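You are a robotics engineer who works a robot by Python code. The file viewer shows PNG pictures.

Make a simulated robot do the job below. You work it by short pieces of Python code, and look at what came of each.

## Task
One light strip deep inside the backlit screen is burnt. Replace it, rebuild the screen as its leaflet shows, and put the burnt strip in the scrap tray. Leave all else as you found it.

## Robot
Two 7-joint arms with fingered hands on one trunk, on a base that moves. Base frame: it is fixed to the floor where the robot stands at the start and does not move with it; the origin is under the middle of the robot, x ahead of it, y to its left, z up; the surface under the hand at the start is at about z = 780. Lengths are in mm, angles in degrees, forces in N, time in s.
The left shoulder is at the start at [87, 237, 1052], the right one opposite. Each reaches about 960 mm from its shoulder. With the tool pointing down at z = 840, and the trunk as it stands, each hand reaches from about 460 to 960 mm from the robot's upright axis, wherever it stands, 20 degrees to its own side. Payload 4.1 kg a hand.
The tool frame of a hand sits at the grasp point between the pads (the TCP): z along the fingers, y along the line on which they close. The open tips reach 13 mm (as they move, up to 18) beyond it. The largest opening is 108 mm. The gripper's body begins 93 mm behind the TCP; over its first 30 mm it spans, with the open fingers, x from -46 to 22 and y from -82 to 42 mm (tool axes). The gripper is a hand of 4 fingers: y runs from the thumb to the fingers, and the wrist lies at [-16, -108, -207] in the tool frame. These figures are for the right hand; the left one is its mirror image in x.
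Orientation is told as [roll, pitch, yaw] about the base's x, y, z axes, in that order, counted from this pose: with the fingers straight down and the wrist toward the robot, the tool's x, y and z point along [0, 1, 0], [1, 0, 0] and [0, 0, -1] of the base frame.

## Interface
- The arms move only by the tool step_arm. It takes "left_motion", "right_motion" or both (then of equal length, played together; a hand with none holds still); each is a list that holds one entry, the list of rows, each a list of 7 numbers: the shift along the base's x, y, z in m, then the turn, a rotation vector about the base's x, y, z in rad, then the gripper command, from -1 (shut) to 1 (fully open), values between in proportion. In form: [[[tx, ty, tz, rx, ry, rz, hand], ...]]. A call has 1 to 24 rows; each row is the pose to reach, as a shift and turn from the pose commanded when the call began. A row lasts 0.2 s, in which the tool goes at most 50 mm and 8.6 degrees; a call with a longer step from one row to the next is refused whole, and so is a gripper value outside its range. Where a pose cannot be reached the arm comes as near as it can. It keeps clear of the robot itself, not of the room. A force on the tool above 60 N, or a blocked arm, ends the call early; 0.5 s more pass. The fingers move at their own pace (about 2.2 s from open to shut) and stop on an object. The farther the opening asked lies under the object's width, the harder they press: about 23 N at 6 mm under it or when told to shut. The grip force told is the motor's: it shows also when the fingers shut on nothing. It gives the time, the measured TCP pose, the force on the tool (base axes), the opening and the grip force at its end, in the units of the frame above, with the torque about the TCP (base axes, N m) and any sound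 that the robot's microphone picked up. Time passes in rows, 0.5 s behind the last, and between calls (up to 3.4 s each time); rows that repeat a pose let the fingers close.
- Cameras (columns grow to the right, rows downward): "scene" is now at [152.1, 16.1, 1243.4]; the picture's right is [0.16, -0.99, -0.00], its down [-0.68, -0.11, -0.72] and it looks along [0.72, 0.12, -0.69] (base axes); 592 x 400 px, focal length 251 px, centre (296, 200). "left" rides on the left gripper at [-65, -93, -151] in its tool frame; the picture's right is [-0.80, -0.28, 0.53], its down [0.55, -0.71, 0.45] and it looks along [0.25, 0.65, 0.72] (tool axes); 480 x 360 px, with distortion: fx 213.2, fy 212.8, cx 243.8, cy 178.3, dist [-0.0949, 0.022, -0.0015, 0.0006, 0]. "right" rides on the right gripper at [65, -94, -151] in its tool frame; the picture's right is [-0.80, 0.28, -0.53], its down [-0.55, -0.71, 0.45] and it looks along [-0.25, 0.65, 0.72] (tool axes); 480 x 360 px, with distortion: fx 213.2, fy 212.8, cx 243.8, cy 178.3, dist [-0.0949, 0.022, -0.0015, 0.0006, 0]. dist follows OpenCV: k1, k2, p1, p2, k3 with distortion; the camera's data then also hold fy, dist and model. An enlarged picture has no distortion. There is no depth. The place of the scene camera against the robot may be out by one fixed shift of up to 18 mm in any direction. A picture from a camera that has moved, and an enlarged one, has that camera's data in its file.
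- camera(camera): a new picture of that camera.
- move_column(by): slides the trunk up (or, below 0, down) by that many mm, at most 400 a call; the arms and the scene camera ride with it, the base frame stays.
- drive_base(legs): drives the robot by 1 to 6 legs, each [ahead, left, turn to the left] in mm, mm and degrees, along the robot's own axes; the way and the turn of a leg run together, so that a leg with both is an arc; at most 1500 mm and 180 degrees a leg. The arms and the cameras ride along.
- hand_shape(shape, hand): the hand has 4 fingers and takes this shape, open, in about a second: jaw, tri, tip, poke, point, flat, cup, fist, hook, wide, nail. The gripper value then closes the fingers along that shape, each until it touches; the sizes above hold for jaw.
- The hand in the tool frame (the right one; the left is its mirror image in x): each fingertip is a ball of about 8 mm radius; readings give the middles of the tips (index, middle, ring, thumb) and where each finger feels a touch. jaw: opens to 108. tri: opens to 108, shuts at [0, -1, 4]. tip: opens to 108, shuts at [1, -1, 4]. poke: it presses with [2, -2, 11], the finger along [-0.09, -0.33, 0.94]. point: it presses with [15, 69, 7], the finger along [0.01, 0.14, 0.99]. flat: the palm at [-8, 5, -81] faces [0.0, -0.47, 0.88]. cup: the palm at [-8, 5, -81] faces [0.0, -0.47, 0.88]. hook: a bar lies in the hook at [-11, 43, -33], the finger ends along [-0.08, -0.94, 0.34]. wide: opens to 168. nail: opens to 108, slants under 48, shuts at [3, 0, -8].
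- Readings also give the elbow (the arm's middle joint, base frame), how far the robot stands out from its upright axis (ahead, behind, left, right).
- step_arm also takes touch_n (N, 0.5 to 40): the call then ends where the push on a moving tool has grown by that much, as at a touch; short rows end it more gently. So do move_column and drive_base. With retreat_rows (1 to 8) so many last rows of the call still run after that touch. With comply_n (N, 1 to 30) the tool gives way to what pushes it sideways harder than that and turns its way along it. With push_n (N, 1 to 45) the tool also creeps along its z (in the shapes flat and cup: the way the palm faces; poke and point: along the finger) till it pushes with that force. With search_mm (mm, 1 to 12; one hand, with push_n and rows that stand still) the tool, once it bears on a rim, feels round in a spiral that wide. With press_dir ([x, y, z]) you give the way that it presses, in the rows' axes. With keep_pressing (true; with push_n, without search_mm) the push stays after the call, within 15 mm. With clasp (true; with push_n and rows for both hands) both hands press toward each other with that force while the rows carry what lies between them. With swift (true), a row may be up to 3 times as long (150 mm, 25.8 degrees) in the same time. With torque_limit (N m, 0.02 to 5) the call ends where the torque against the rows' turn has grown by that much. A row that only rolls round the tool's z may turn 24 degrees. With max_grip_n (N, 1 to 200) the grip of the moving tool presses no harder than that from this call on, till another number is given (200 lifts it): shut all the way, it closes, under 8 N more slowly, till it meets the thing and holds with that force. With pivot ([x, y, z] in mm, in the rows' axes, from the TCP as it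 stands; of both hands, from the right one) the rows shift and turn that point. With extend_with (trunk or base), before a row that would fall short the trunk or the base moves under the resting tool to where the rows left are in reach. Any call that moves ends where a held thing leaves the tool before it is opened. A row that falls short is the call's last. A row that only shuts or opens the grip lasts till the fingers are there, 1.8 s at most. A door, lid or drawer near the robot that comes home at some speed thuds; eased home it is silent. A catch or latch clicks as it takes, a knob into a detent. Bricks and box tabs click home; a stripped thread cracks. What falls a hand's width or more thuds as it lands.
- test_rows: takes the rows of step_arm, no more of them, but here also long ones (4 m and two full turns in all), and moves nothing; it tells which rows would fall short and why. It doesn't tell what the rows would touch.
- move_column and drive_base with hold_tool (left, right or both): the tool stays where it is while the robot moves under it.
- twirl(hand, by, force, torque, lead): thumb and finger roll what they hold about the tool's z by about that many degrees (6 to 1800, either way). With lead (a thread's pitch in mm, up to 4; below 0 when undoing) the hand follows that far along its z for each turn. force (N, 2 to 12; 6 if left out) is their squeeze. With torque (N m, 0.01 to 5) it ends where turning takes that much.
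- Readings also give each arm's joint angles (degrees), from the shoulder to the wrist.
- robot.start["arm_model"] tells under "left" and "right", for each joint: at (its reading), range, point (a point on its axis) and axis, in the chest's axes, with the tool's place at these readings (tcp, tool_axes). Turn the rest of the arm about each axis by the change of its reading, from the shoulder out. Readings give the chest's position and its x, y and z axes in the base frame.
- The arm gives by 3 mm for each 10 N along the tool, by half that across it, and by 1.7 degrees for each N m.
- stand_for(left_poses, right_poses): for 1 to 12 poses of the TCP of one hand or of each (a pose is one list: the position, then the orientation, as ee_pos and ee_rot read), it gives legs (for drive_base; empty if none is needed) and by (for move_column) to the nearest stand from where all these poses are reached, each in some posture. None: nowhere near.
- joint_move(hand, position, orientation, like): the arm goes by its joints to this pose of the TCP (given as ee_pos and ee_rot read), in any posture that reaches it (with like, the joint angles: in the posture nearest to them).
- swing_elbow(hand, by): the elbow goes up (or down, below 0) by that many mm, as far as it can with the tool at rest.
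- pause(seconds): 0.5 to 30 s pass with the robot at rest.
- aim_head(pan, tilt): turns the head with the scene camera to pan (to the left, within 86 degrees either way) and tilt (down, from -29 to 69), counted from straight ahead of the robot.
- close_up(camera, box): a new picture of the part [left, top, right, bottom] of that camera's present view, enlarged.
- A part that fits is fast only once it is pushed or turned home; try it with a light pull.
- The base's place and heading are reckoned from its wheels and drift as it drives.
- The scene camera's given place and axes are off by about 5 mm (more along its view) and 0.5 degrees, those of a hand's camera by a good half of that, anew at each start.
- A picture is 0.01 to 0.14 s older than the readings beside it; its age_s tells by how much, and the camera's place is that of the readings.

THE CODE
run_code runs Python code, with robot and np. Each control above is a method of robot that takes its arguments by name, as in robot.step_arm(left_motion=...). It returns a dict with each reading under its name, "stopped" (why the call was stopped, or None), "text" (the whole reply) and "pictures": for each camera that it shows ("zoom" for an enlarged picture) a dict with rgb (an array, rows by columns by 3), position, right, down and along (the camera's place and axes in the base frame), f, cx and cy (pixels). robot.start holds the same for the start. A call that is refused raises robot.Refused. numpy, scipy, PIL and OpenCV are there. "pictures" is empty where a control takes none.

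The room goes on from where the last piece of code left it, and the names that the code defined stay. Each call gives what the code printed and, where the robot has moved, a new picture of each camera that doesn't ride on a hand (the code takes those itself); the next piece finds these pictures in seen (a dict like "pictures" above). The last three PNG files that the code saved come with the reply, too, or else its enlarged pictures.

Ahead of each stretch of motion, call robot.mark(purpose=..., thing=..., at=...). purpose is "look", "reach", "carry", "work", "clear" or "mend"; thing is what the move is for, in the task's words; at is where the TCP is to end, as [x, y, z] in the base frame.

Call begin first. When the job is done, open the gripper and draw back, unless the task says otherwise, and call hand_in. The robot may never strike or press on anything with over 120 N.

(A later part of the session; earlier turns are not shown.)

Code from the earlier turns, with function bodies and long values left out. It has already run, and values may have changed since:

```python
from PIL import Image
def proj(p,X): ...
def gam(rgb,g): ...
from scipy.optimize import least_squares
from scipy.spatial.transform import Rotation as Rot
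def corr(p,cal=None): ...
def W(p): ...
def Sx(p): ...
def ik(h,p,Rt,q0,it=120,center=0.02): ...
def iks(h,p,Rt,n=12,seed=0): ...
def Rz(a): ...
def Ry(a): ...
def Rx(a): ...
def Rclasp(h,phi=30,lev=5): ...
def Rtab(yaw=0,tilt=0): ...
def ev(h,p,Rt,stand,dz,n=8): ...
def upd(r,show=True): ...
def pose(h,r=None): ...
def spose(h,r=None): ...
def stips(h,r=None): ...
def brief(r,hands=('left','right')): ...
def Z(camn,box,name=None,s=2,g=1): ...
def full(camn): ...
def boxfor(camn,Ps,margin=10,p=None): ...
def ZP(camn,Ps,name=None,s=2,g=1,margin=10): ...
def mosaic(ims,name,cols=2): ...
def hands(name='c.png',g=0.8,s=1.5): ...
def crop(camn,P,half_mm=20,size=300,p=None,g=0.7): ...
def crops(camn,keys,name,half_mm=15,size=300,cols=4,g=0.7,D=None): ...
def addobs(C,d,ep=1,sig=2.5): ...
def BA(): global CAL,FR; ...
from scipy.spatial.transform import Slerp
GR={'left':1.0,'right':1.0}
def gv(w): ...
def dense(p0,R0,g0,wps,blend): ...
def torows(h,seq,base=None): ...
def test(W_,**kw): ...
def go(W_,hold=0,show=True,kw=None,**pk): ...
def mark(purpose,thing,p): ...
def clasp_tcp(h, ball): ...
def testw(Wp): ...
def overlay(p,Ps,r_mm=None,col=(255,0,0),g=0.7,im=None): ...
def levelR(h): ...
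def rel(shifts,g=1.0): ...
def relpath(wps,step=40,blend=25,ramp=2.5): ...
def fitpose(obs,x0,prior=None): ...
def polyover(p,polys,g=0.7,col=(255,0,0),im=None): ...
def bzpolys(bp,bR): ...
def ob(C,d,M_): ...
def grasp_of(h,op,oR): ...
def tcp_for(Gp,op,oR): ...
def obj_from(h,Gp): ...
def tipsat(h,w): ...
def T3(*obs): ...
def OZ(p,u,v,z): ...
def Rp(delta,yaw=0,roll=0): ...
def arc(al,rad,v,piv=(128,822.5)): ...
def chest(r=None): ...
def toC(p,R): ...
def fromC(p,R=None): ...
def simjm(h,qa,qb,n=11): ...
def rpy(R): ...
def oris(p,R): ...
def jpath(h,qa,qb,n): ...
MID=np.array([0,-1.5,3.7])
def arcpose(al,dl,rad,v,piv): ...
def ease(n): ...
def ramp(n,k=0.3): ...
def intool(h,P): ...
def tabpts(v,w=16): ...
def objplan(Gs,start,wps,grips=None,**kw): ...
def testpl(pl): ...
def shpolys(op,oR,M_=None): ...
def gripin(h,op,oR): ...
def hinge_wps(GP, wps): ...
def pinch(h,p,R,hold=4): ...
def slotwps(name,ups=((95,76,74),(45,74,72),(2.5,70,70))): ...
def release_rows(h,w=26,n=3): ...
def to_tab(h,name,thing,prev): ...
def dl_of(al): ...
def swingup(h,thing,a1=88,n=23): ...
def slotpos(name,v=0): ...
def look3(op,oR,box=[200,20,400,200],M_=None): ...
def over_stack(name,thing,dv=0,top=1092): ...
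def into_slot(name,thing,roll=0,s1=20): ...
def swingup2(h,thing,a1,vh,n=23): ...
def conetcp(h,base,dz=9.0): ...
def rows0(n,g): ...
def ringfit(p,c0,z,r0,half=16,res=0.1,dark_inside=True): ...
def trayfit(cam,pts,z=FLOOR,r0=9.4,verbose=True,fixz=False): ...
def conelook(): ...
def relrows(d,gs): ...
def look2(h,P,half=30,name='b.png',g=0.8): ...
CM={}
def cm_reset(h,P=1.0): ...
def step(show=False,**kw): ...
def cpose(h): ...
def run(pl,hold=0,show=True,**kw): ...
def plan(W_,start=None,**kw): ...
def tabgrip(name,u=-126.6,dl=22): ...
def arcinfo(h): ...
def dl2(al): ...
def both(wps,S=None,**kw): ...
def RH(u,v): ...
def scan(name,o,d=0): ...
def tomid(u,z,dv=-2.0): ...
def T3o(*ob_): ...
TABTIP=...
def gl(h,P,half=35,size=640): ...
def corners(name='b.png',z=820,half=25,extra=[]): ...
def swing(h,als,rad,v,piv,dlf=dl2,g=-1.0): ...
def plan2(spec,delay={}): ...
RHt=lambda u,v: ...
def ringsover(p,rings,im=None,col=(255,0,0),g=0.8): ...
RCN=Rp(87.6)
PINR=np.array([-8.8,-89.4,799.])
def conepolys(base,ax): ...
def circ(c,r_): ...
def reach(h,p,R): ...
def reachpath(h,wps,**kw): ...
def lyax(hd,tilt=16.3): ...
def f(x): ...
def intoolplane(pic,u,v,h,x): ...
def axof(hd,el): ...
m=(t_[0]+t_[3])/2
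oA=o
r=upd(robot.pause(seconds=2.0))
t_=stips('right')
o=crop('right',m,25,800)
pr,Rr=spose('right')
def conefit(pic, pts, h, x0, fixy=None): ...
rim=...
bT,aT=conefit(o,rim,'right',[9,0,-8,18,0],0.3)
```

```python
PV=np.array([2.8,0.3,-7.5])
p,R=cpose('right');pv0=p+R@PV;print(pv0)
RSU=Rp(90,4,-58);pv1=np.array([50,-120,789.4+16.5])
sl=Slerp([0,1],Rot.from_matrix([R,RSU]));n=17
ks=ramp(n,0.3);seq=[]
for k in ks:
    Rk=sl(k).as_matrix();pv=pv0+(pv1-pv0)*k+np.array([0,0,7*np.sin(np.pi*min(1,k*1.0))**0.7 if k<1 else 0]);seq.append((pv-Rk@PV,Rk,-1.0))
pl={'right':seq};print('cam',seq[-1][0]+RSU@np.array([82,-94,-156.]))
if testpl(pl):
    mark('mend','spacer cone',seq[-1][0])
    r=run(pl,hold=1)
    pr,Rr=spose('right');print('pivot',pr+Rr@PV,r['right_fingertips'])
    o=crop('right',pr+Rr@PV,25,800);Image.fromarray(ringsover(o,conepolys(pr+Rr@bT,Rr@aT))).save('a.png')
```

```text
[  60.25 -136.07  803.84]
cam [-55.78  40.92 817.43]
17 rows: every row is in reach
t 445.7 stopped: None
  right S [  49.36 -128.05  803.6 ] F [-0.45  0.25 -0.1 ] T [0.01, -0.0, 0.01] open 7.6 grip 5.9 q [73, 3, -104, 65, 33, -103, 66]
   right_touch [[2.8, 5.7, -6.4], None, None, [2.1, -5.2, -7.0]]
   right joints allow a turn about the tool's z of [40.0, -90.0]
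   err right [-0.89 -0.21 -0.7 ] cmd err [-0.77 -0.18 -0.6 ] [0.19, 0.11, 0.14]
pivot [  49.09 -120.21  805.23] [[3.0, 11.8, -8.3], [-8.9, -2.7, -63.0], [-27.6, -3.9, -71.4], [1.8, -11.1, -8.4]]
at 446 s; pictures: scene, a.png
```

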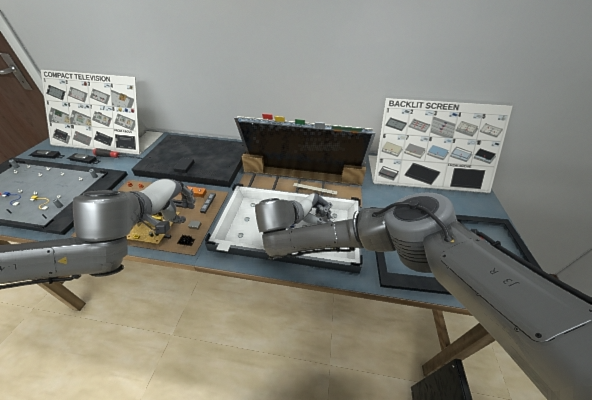

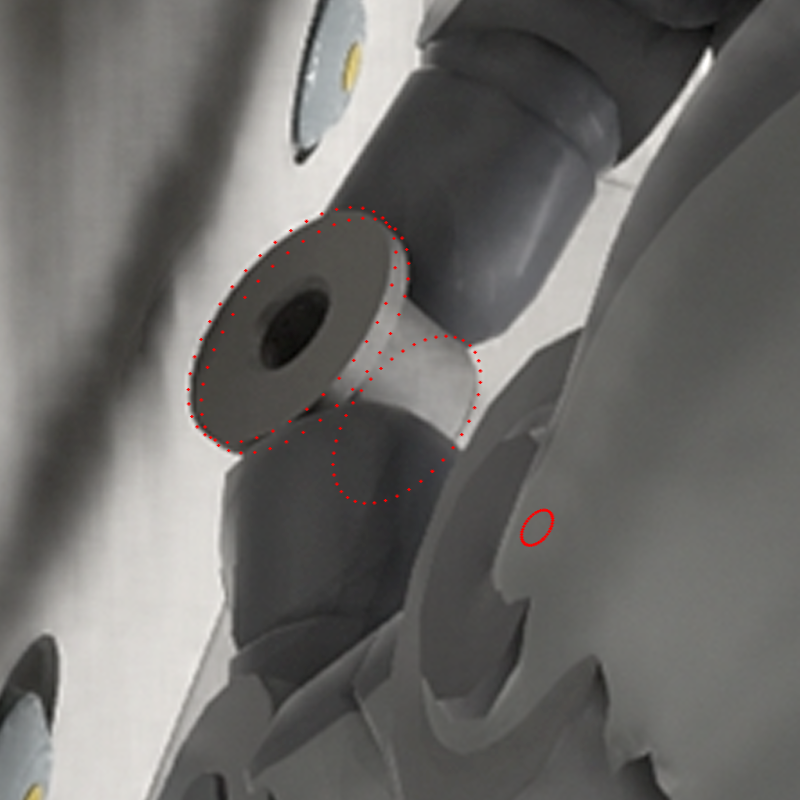

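```python
dv=np.array([-0.07,1.0,0]);off=spose('right')[0]-CM['right']
sh=[dv*a+[0,0,-b_] for a,b_ in((0,1.6),(0.3,3.0),(1.5,3.9),(3,4.4),(4.5,4.9),(6,5.4),(7.5,5.9),(9,6.2),(9,6.2))]
r=step(True,right_motion=rel([s_+off for s_ in sh],-1.0),touch_n=7)
pr,Rr=spose('right');print('pivot',pr+Rr@PV-[0,0,789.4],r['right_fingertips'])
o=crop('right',pr+Rr@PV,25,800);pv=pr+Rr@PV
im=ringsover(o,conepolys(pv+[0,0,-7.7]+Rr[:,0]*1.4,[0,0,1]),col=(0,255,0))
mosaic([gam(o['rgb'],0.7),im],'a.png',2)
```

```text
t 448.0 stopped: None
  left S [-71.26 265.5  898.2 ] F [ 0.3  -1.04 -0.3 ] T [-0.0, -0.01, 0.0] open 24.8 grip 0.0 q [15, 83, -47, 130, 2, -48, 87]
  right S [  50.75 -118.84  797.8 ] F [-0.45  0.88  0.2 ] T [-0.03, -0.02, 0.01] open 8.3 grip 2.9 q [73, 1, -104, 62, 33, -102, 66]
   right_touch [[1.7, 6.0, -6.7], None, None, [1.4, -4.8, -7.1]]
   right joints allow a turn about the tool's z of [30.0, -90.0]
pivot [  50.49 -111.     10.03] [[3.0, 11.8, -8.3], [-9.0, -3.3, -58.8], [-26.9, -6.2, -66.9], [2.4, -12.3, -9.0]]
at 448 s; pictures: scene, a.png
```

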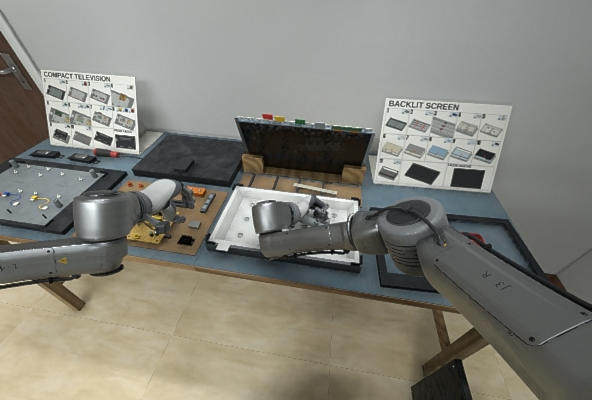

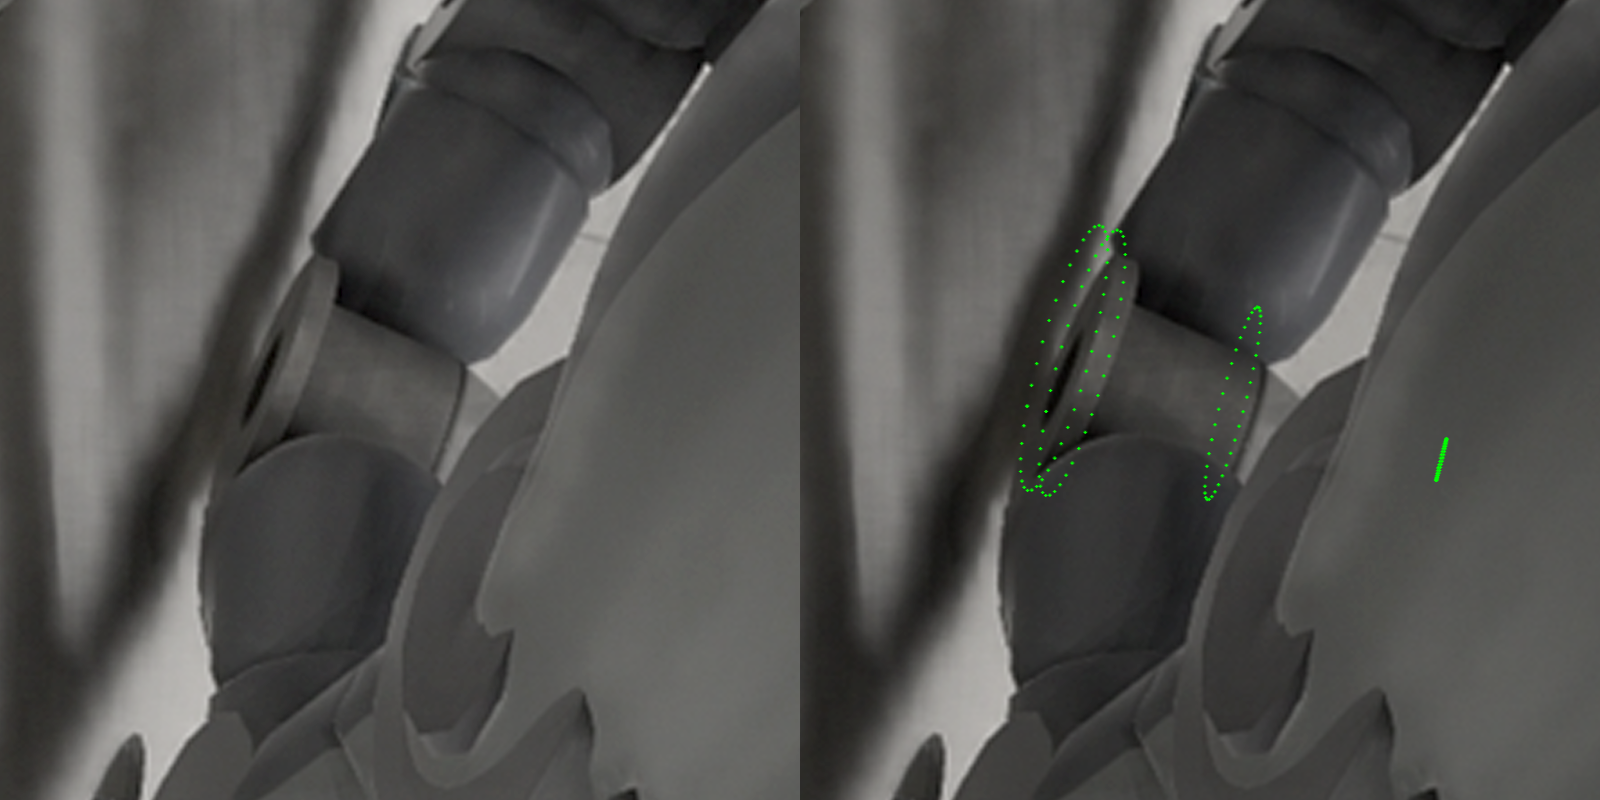

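```python
p,R=cpose('right');pv=p+R@PV
hov=np.array([50.5,-110,838.])
pl={'right':[(p,R,gv(26))]*2};GR['right']=gv(26)
pl['right']+=plan({'right':[(p+[0,6,16],Rp(90,4,-54),gv(28)),(hov,RCN,gv(28))]},step=14,astep=8,blend=8,ramp=2)['right']
mark('mend','spacer cone',hov)
r=run(pl,max_grip_n=200)
o=crop('right',np.array([50.5,-110,799.]),25,800);Image.fromarray(gam(o['rgb'],0.8)).save('a.png')
```

```text
t 451.9 stopped: None
  right S [  51.69 -108.74  839.3 ] F [ 0.29 -0.72  0.6 ] T [0.0, 0.04, -0.04] open 26.2 grip 0.1 q [63, 29, -78, 98, 27, -78, 89]
   right joints allow a turn about the tool's z of [120.0, -70.0]
   err right [1.19 1.26 1.3 ] cmd err [0.98 1.04 1.07] [-0.2, -0.0, 0.23]
at 452 s; pictures: scene, a.png
```

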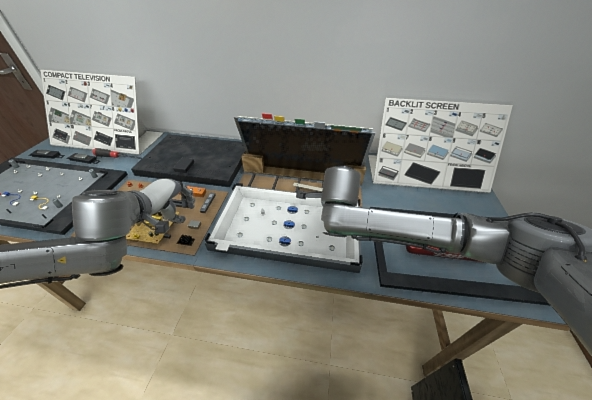

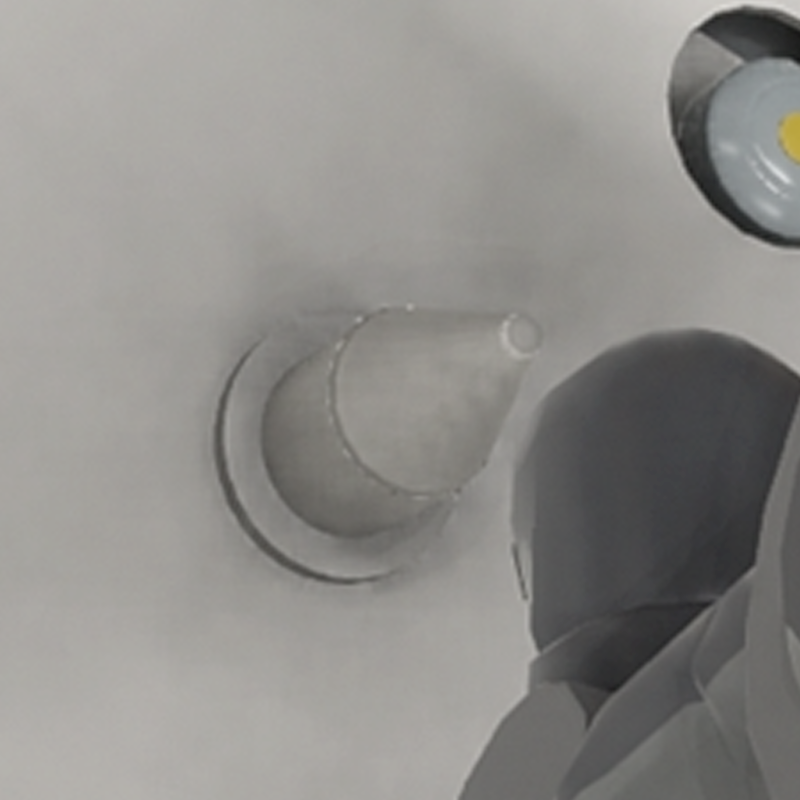

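```python
cb=OZ(o,521,336,813.7);print(cb,OZ(o,343,445,790.6))
cb=np.array([cb[0],cb[1]-1.4,789.4])
r=upd(robot.hand_shape(shape='tri',hand='right'),False);GR['right']=1.0
tg=cb+[-0.3,0,13.4]
p,R=cpose('right');n=9
pl={'right':[(p+(tg-p)*np.array([min(1,1.6*k),min(1,1.6*k),k]),RCN,gv(23)) for k in ramp(n,0.45)]}
mark('reach','spacer cone',tg)
r=run(pl,hold=1)
print(stips('right'),cb)
o=crop('right',cb+[0,0,10],25,800);Image.fromarray(ringsover(o,conepolys(cb+[0,1.4,0],[0,0,1]))).save('a.png')
```

```text
[  50.32 -110.59  813.7 ] [  50.18 -110.38  790.6 ]
t 455.3 stopped: None
  right S [  49.31 -113.85  802.6 ] F [1.45 0.27 3.9 ] T [0.04, 0.05, 0.01] open 20.7 grip 0.0 q [60, 28, -79, 95, 24, -76, 89]
   right_touch [None, None, None, [4.7, -19.5, 12.8]]
   right joints allow a turn about the tool's z of [110.0, -70.0]
   err right [-0.71 -1.86 -0.2 ] cmd err [-0.03 -0.07 -0.01] [-0.1, 0.4, -0.16]
[[  68.05 -105.41  799.64]
 [  68.23 -122.81  798.87]
 [  39.16 -140.02  862.03]
 [  32.84 -113.71  798.72]] [  50.32 -111.99  789.4 ]
at 455 s; pictures: scene, a.png
```

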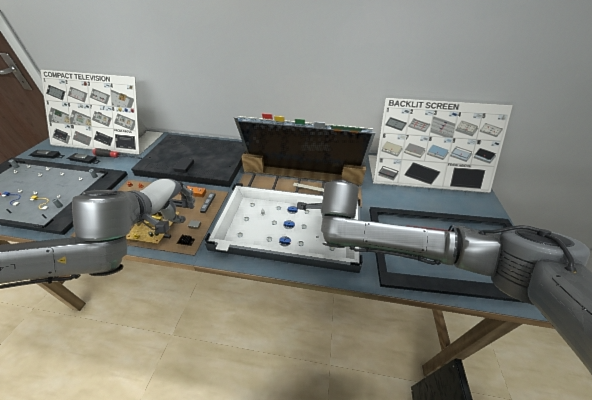

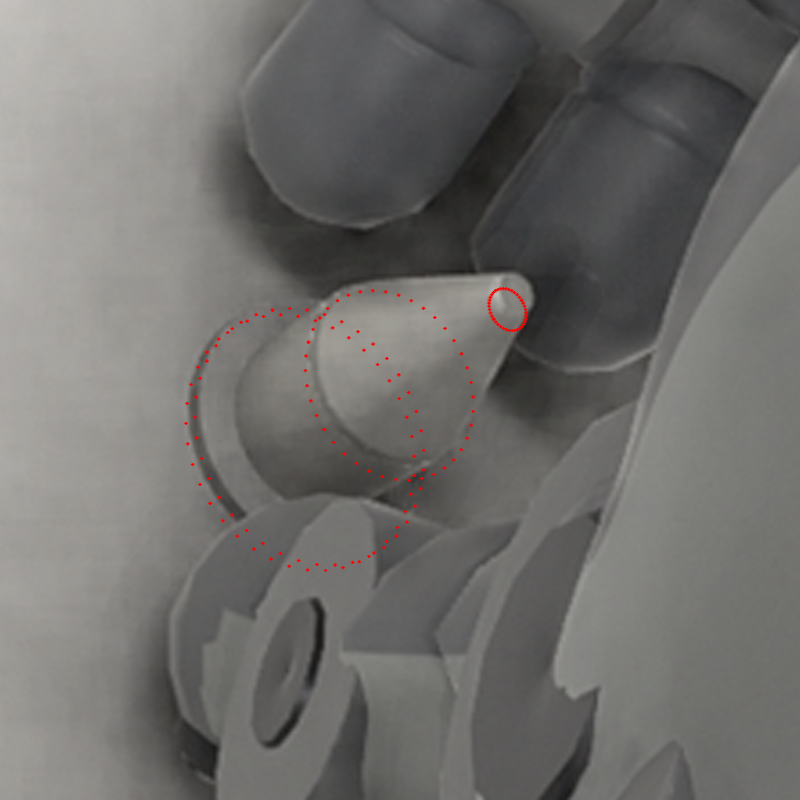

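```python
r=step(True,right_motion=relrows([1.0,1.3,1.6],[gv(23),gv(23),-1,-1]),max_grip_n=6)
print(stips('right'))
o=crop('right',cb+[0,0,10],25,800);Image.fromarray(gam(o['rgb'],0.8)).save('a.png')
```

```text
t 457.6 stopped: None
  left S [-71.29 265.41 898.2 ] F [0.5  0.26 0.6 ] T [0.0, 0.0, 0.04] open 24.8 grip 0.1 q [15, 83, -47, 130, 2, -48, 87]
  right S [  49.53 -110.56  804.  ] F [0.14 1.42 1.9 ] T [0.01, 0.04, 0.0] open 3.1 grip 5.9 q [60, 28, -79, 95, 24, -76, 89]
   left_mean force [0.0, -0.04, 0.14]
   right_mean force [-0.29, -0.14, 2.42]
   right_touch [[4.8, 5.0, 4.6], [-4.7, 4.4, 5.2], None, [0.5, -6.0, 6.0]]
   right joints allow a turn about the tool's z of [110.0, -70.0]
[[  57.1  -100.69  800.04]
 [  57.25 -119.09  800.08]
 [  40.55 -137.02  869.88]
 [  38.85 -108.94  800.62]]
at 458 s; pictures: scene, a.png
```

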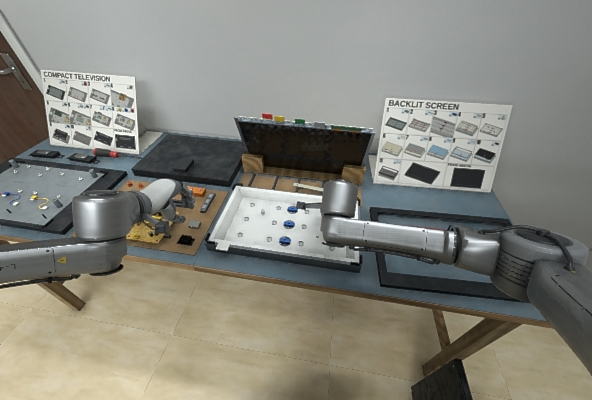

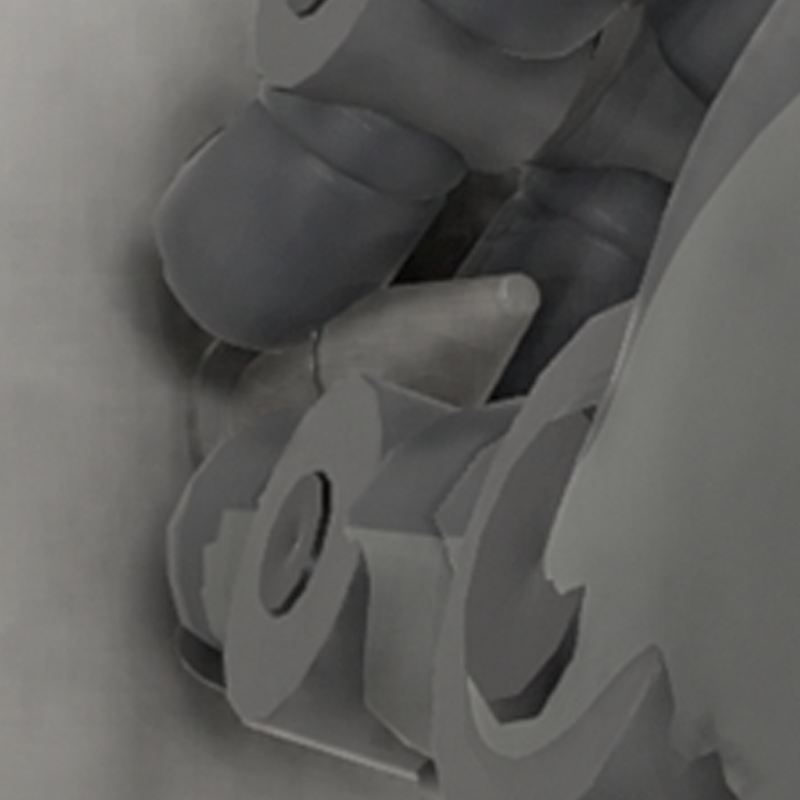

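```python
r=step(False,right_motion=rel([[0,0,0],[0,-0.3,-1.3]],gv(12)))
print(spose('right')[0],np.array(r['right_force']),r.get('right_touch'))
r=step(True,right_motion=rows0(2,-1),max_grip_n=6)
print(stips('right'))
o=crop('right',cb+[0,0,10],25,800);Image.fromarray(gam(o['rgb'],0.8)).save('a.png')
```

```text
[  49.56 -110.47  803.7 ] [-0.7 -0.5  4.6] [None, None, None, [4.2, -18.8, 12.5]]
t 460.8 stopped: None
  left S [-71.39 265.44 898.3 ] F [-0.56 -1.08  0.  ] T [-0.02, -0.0, -0.03] open 24.8 grip 0.1 q [15, 83, -47, 130, 2, -48, 87]
  right S [  49.75 -110.53  804.2 ] F [-0.7   0.12  5.4 ] T [-0.03, -0.03, 0.01] open 1.2 grip 6.0 q [60, 28, -79, 95, 24, -76, 89]
   left_mean force [-0.04, -0.03, -0.24]
   right_mean force [-1.08, -0.72, 5.87]
   right_touch [[4.8, 1.2, 4.1], [-5.7, 4.0, 6.5], None, [0.7, -8.3, 5.8]]
   right joints allow a turn about the tool's z of [110.0, -60.0]
[[  54.95 -100.75  799.98]
 [  56.54 -120.76  800.34]
 [  40.49 -136.99  871.02]
 [  37.57 -110.27  800.57]]
at 461 s; pictures: scene, a.png
```

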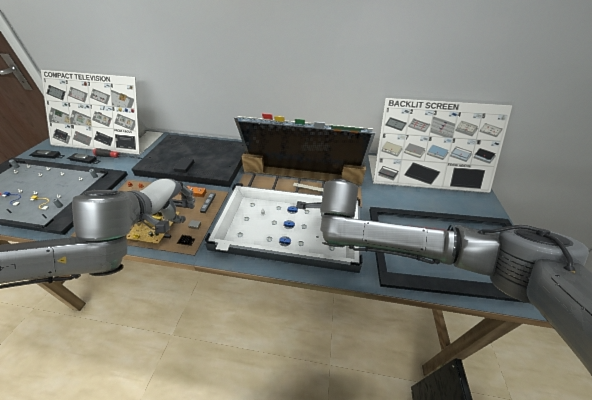

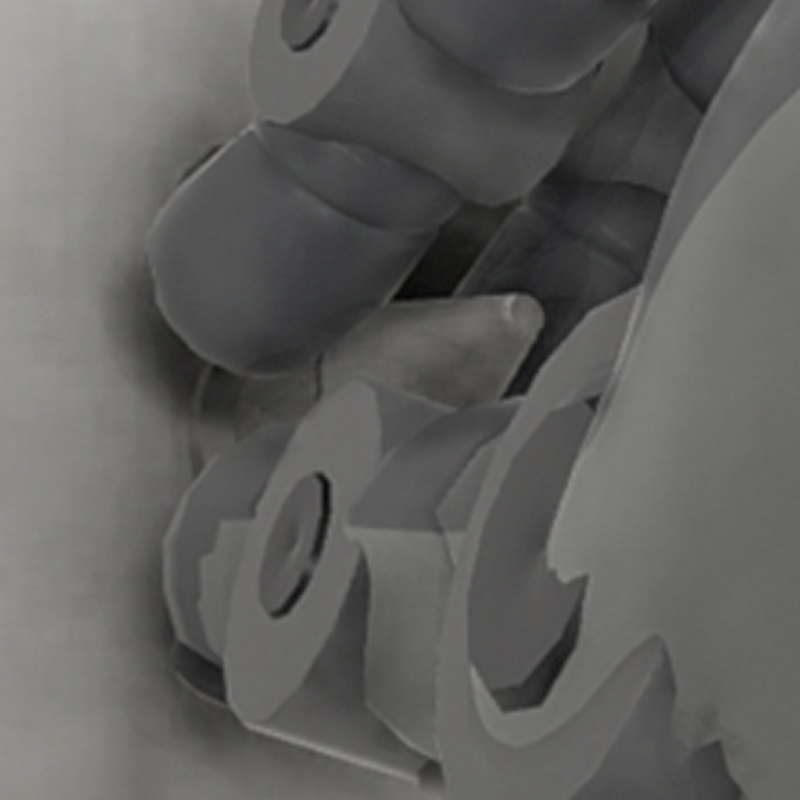

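```python
def rayT(pic,u,v,h,axis,val):
    a=OZ(pic,u,v,800);C_=Sx(corr(pic)['position']);p,R=spose(h);a=(a-p)@R;C_=(C_-p)@R;s=(val-C_[axis])/(a[axis]-C_[axis]);return C_+(a-C_)*s
pr,Rr=spose('right')
for y in(-2.5,-1.5,-0.5):
    tT=rayT(o,521,316,'right',1,y);print(y,tT,pr+Rr@tT)
ims=[]
for zb in(789.4,791):
    tip=OZ(o,521,316,zb+24.3);print(tip)
    ims.append(ringsover(o,conepolys(tip-[0,0,24.3],[0,0,1])))
mosaic(ims,'a.png',2)
b=Z('scene',[195,175,375,285],'b.png',2.2,0.9)
```

```text
-2.5 [  1.48  -2.5  -14.82] [  46.74 -109.03  818.92]
-1.5 [  0.79  -1.5  -13.31] [  47.79 -109.73  817.44]
-0.5 [  0.09  -0.5  -11.79] [  48.84 -110.43  815.97]
[  50.45 -111.5   813.7 ]
[  49.31 -110.75  815.3 ]
at 461 s; pictures: a.png, b.png
```

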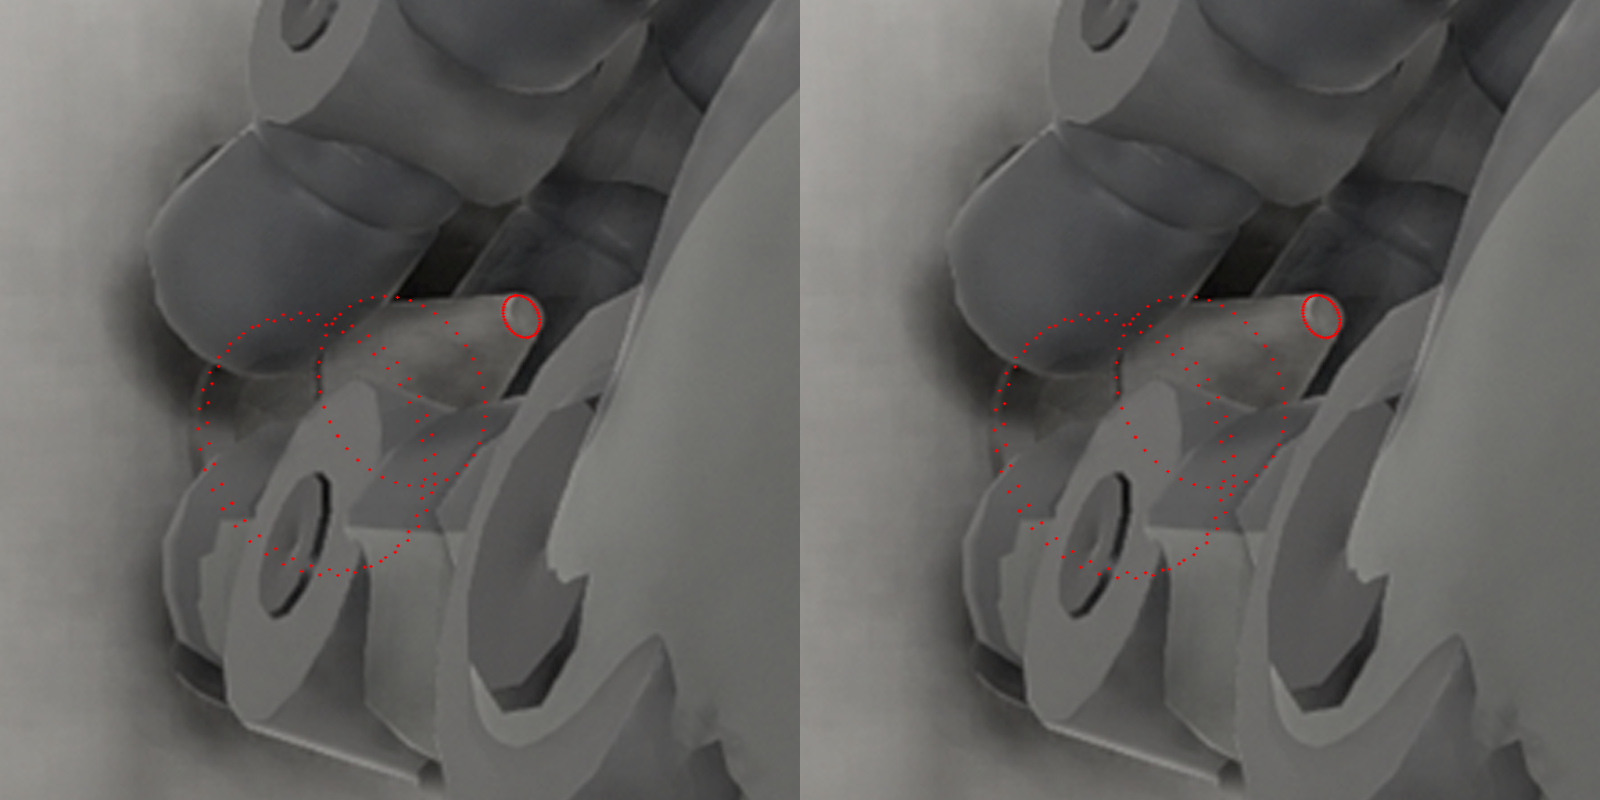

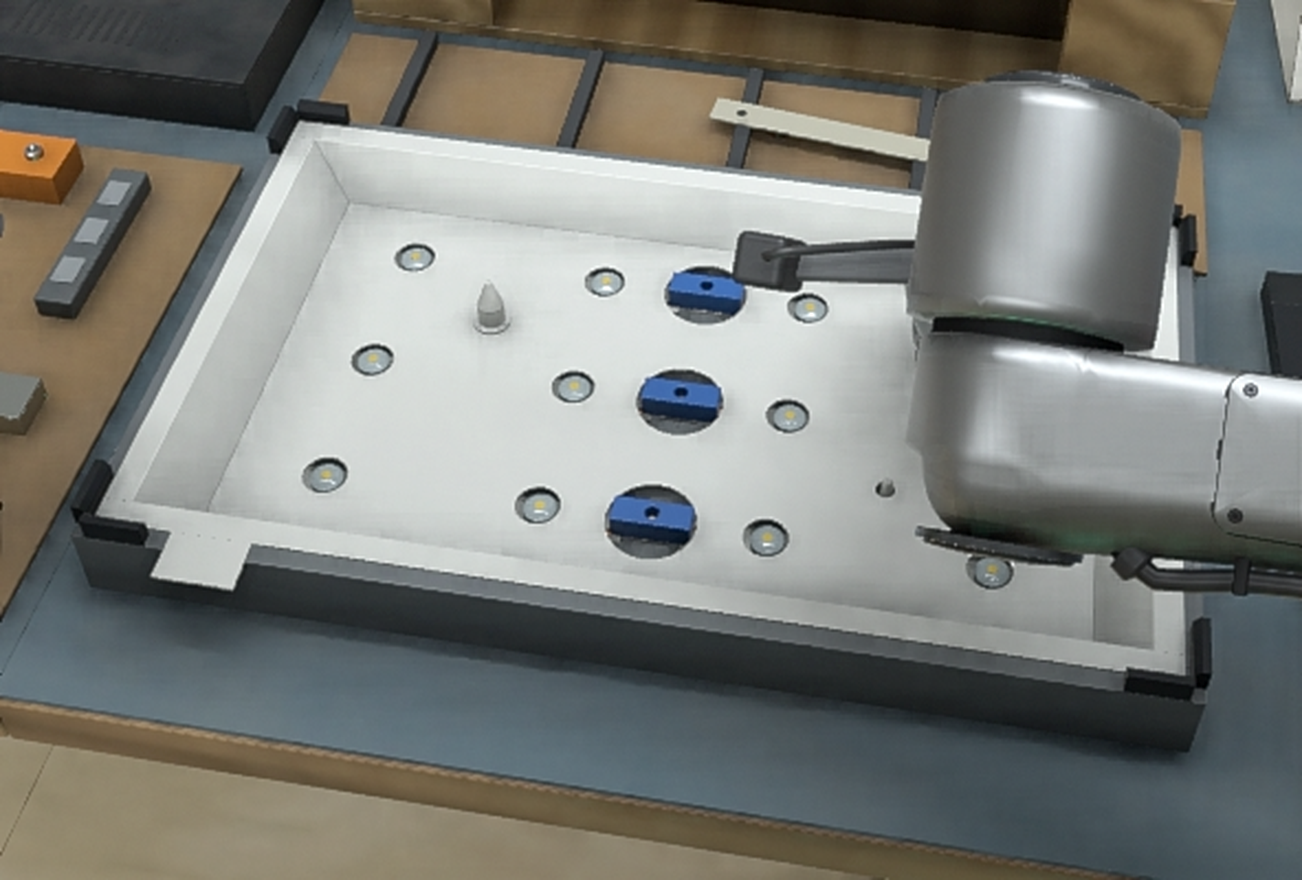

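```python
p,R=cpose('right');print(p)
tg=PINR+[0.8,0.3,19.5]
pl=plan({'right':[(np.r_[p[:2],815],RCN,-1.0),(np.array([35,-105,824.]),RCN,-1.0),(tg+[5,-2,4],RCN,-1.0),(tg,RCN,-1.0)]},step=10,blend=6,ramp=2.5)
mark('carry','spacer cone',tg)
r=run(pl,hold=1)
print(stips('right'))
C=look2('right',PINR+[0,0,6],24,'b.png')
```

```text
[  50.66 -111.    803.04]
t 463.7 stopped: None
  right S [ -8.71 -89.49 817.  ] F [ 0.72  0.61 -0.5 ] T [-0.05, -0.02, 0.03] open 1.5 grip 5.4 q [59, 27, -80, 105, 22, -85, 94]
   right_touch [[5.1, 3.0, 4.1], [-5.2, 3.7, 3.6], None, [-0.4, -5.9, 3.6]]
   right joints allow a turn about the tool's z of [90.0, -80.0]
   err right [-0.71 -0.39 -1.5 ] cmd err [-0.31 -0.17 -0.66] [-0.1, 0.0, -0.26]
[[  -3.49  -79.72  812.8 ]
 [  -0.94  -99.33  814.24]
 [ -16.83 -116.73  888.38]
 [ -20.87  -89.24  813.29]]
at 464 s; pictures: scene, b.png
```

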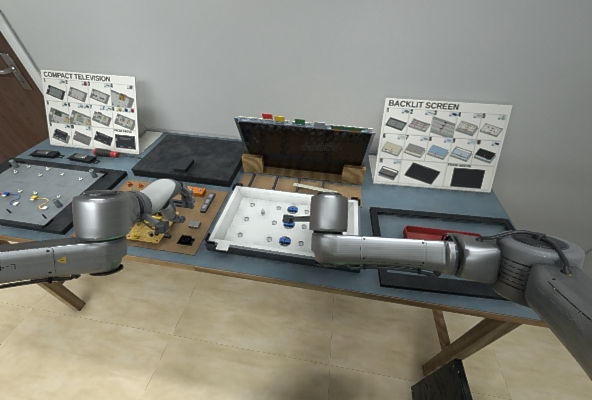

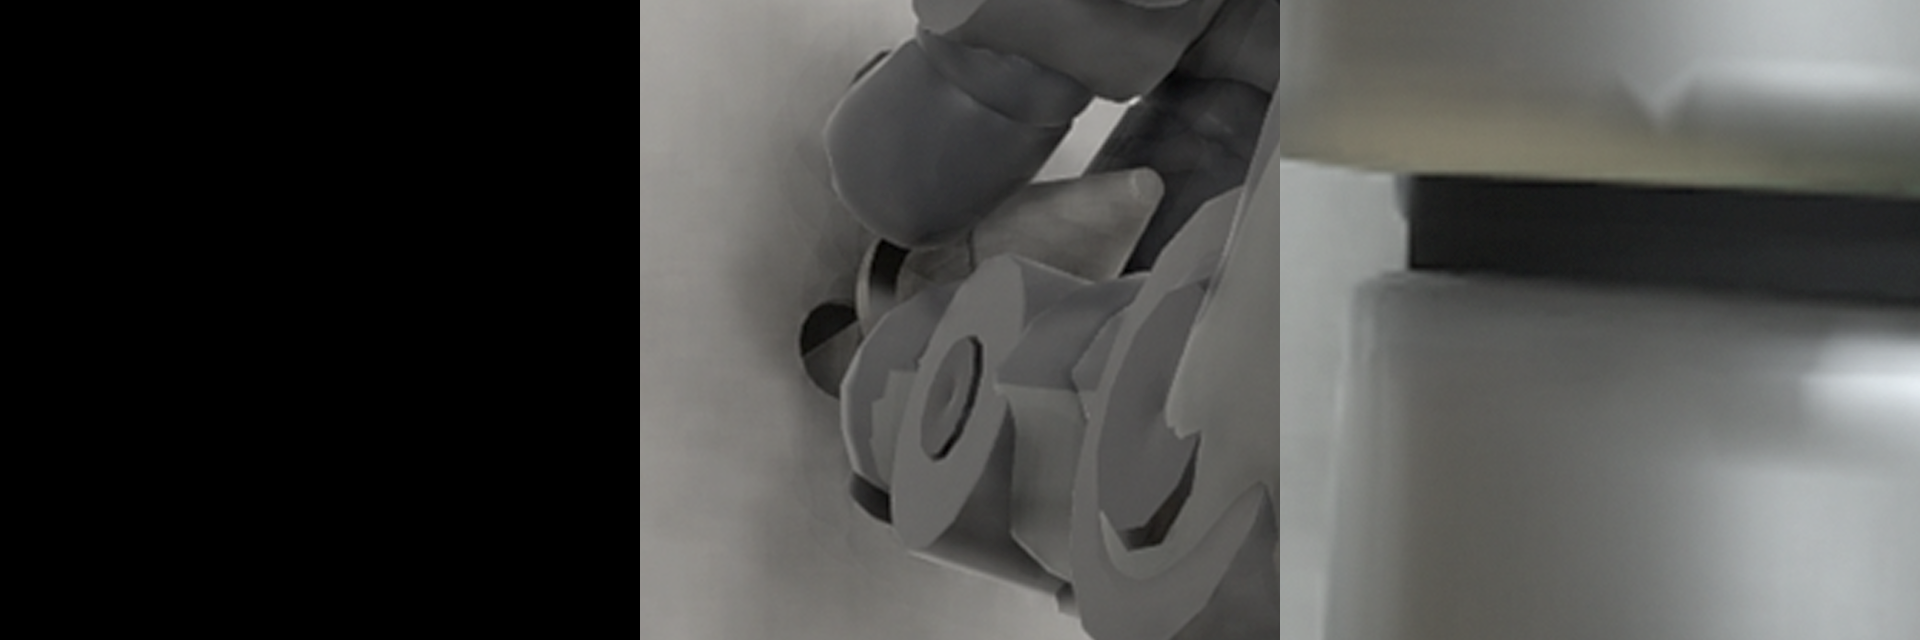

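```python
for z in(789.4,):
    x=trayfit('right',[(7.8,-47),(72.8,-47),(72.8,-137),(7.8,47),(-57.2,-47),(72.8,47)],z=z)
pr,Rr=spose('right')
o=crop('right',PINR+[0,0,3],18,1000)
tipT=rayT(C['right'],1147-640,188,'right',1,-0.9);print(tipT,pr+Rr@tipT)
im=ringsover(o,conepolys(pr+Rr@tipT-[0,0,24.3],[0,0,1]),g=0.6)
im=ringsover(o,[circ([*PINR[:2],z_],2.75) for z_ in(789.4,793,796.5)]+[circ([*PINR[:2],789.4],4.0)],im,(0,255,0))
Image.fromarray(im).save('a.png')
```

```text
(7.8, -47) [2.05 2.28] 9.42 0.03
   (72.8, -47) [2.1  2.25] 9.43 0.03
   (72.8, -137) [ 0.51 -0.88] 8.94 0.46
   (7.8, 47) [2.01 2.5 ] 9.42 0.03
   (-57.2, -47) [1.89 2.25] 9.44 0.01
   (72.8, 47) [2.13 2.44] 9.42 0.03
right du dv dz yaw [ 1.76  2.3   0.34 -0.  ] res 0.05
[  2.06  -0.9  -16.84] [-10.31 -87.39 833.78]
at 464 s; pictures: a.png
```

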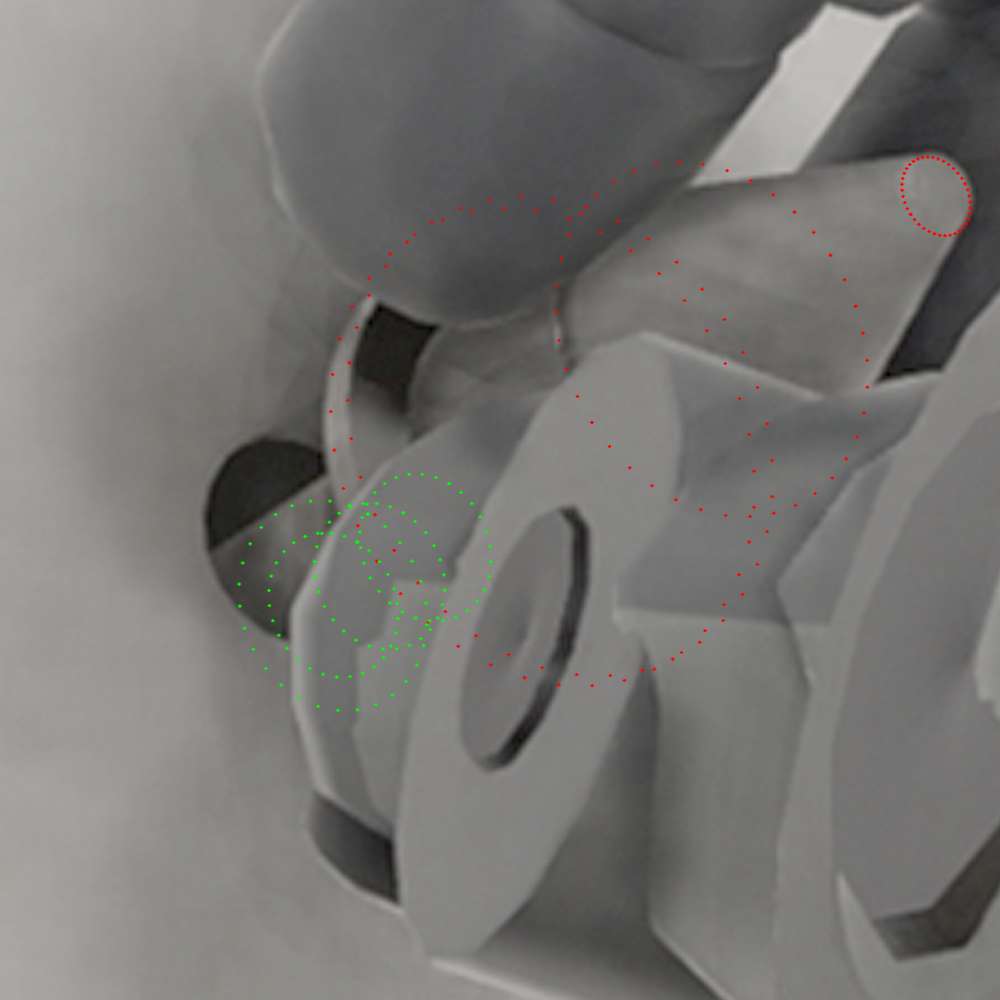

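```python
p,R=cpose('right');pm=spose('right')[0];print(p,pm)
xy=pm[:2]+[0.1,0.3]
tg=np.r_[xy,800.0]
mark('work','spacer cone',tg)
r=go({'right':[(np.r_[xy,812.],RCN,-1.0),(tg,RCN,-1.0)]},step=3.0,blend=2,ramp=1,kw=dict(touch_n=4))
print(stips('right'))
o=crop('right',PINR+[0,0,3],22,900);Image.fromarray(gam(o['rgb'],0.7)).save('a.png')
```

```text
[ -8.31 -89.27 817.84] [ -8.71 -89.49 817.  ]
t 465.8 stopped: stopped in row 7 (right hand): the force on the tool changed by as much as was asked; the commanded pose now lies on the row's line, as far along as the tool got
  right S [ -7.88 -87.87 804.1 ] F [-1.23  2.39  0.6 ] T [0.01, 0.03, 0.02] open 1.1 grip 5.8 q [58, 27, -81, 104, 20, -83, 94]
   right_touch [[4.7, 2.9, 3.8], [-5.2, 2.8, 4.0], None, [1.3, -8.4, 5.4]]
   right joints allow a turn about the tool's z of [90.0, -70.0]
   heard snap
   stopped in row 7 (right hand) the force on the tool changed by as much as was asked; the commanded pose now lies on the row's line, as far along as the tool got
   err right [0.74 1.32 4.1 ] cmd err [0.74 1.32 4.1 ] [-0.2, 0.1, 0.43]
[[  -2.78  -78.04  799.87]
 [  -0.04  -97.22  800.14]
 [ -15.54 -115.08  875.54]
 [ -20.04  -87.77  800.41]]
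at 466 s; pictures: scene, a.png
```

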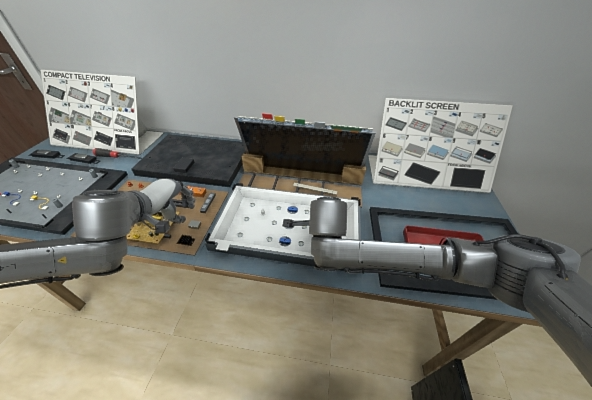

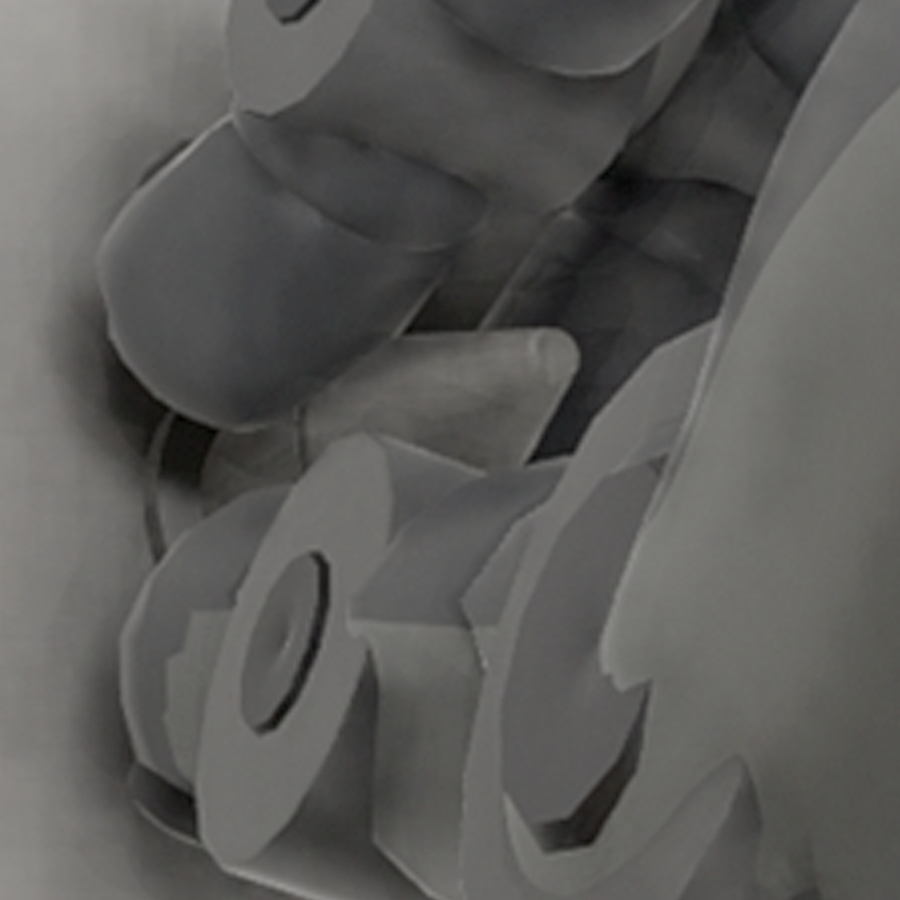

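```python
p,R=cpose('right')
AL=69.2;EU=np.array([-np.cos(np.radians(AL)),0,np.sin(np.radians(AL))])
RL=Rp(74);RR=Rp(77)
GL=TABTIP['diffuser']-EU*9-RL@MID;hovL=GL-RL[:,2]*26
hovR=np.array([250,-150,1085.])
print(GL,hovL)
g0=GR['right'];GR['right']=gv(22)
pl=plan2({'right':([(p+[0,0,40],R,gv(22)),(np.array([60,-125,980.]),Rp(82),gv(22)),(np.array([180,-148,1092.]),RR,gv(22)),(hovR,RR,gv(22))],dict(step=34,blend=30,ramp=2.5)),
          'left':([(np.array([60,190,1040.]),RL,gv(22)),(np.array([175,118,1085.]),RL,gv(22)),(hovL,RL,gv(22))],dict(step=30,blend=30,ramp=2.5))},delay={'right':2,'left':2})
if testpl(pl):
    mark('reach','diffuser',hovL)
    r=run(pl,hold=1,max_grip_n=200)
    D={k:v for k,v in TABTIP.items()};D['PCB']=np.array([218,-130,1035.])
    cl=crops('left',list(D),'a.png',25,400,5,0.8,D=D);cr=crops('right',list(D),'b.png',25,400,5,0.8,D=D)
    b=Z('scene',[195,100,395,285],'c.png',2.2,0.9)
```

```text
[ 227.22  107.8  1045.06] [ 220.05  107.8  1070.05]
18 rows: every row is in reach
t 471.1 stopped: None
  right S [ 248.17 -152.08 1083.9 ] F [-0.38  0.44  0.  ] T [-0.01, -0.02, -0.02] open 23.7 grip 0.0 q [83, 28, -66, 70, 41, -68, 64]
  left S [ 220.66  108.51 1070.3 ] F [ 0.03 -0.22 -0.7 ] T [-0.0, 0.02, -0.03] open 23.1 grip 0.0 q [69, 48, -57, 88, 38, -64, 58]
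   left joints allow a turn about the tool's z of [90.0, -80.0]
   right joints allow a turn about the tool's z of [60.0, -70.0]
   err right [-1.83 -2.08 -1.1 ] cmd err [-1.43 -1.62 -0.86] [0.49, -0.1, 0.05]
   err left [0.61 0.71 0.25] cmd err [0.46 0.54 0.19] [0.1, 0.2, -0.13]
at 471 s; pictures: scene, a.png, b.png, c.png
```

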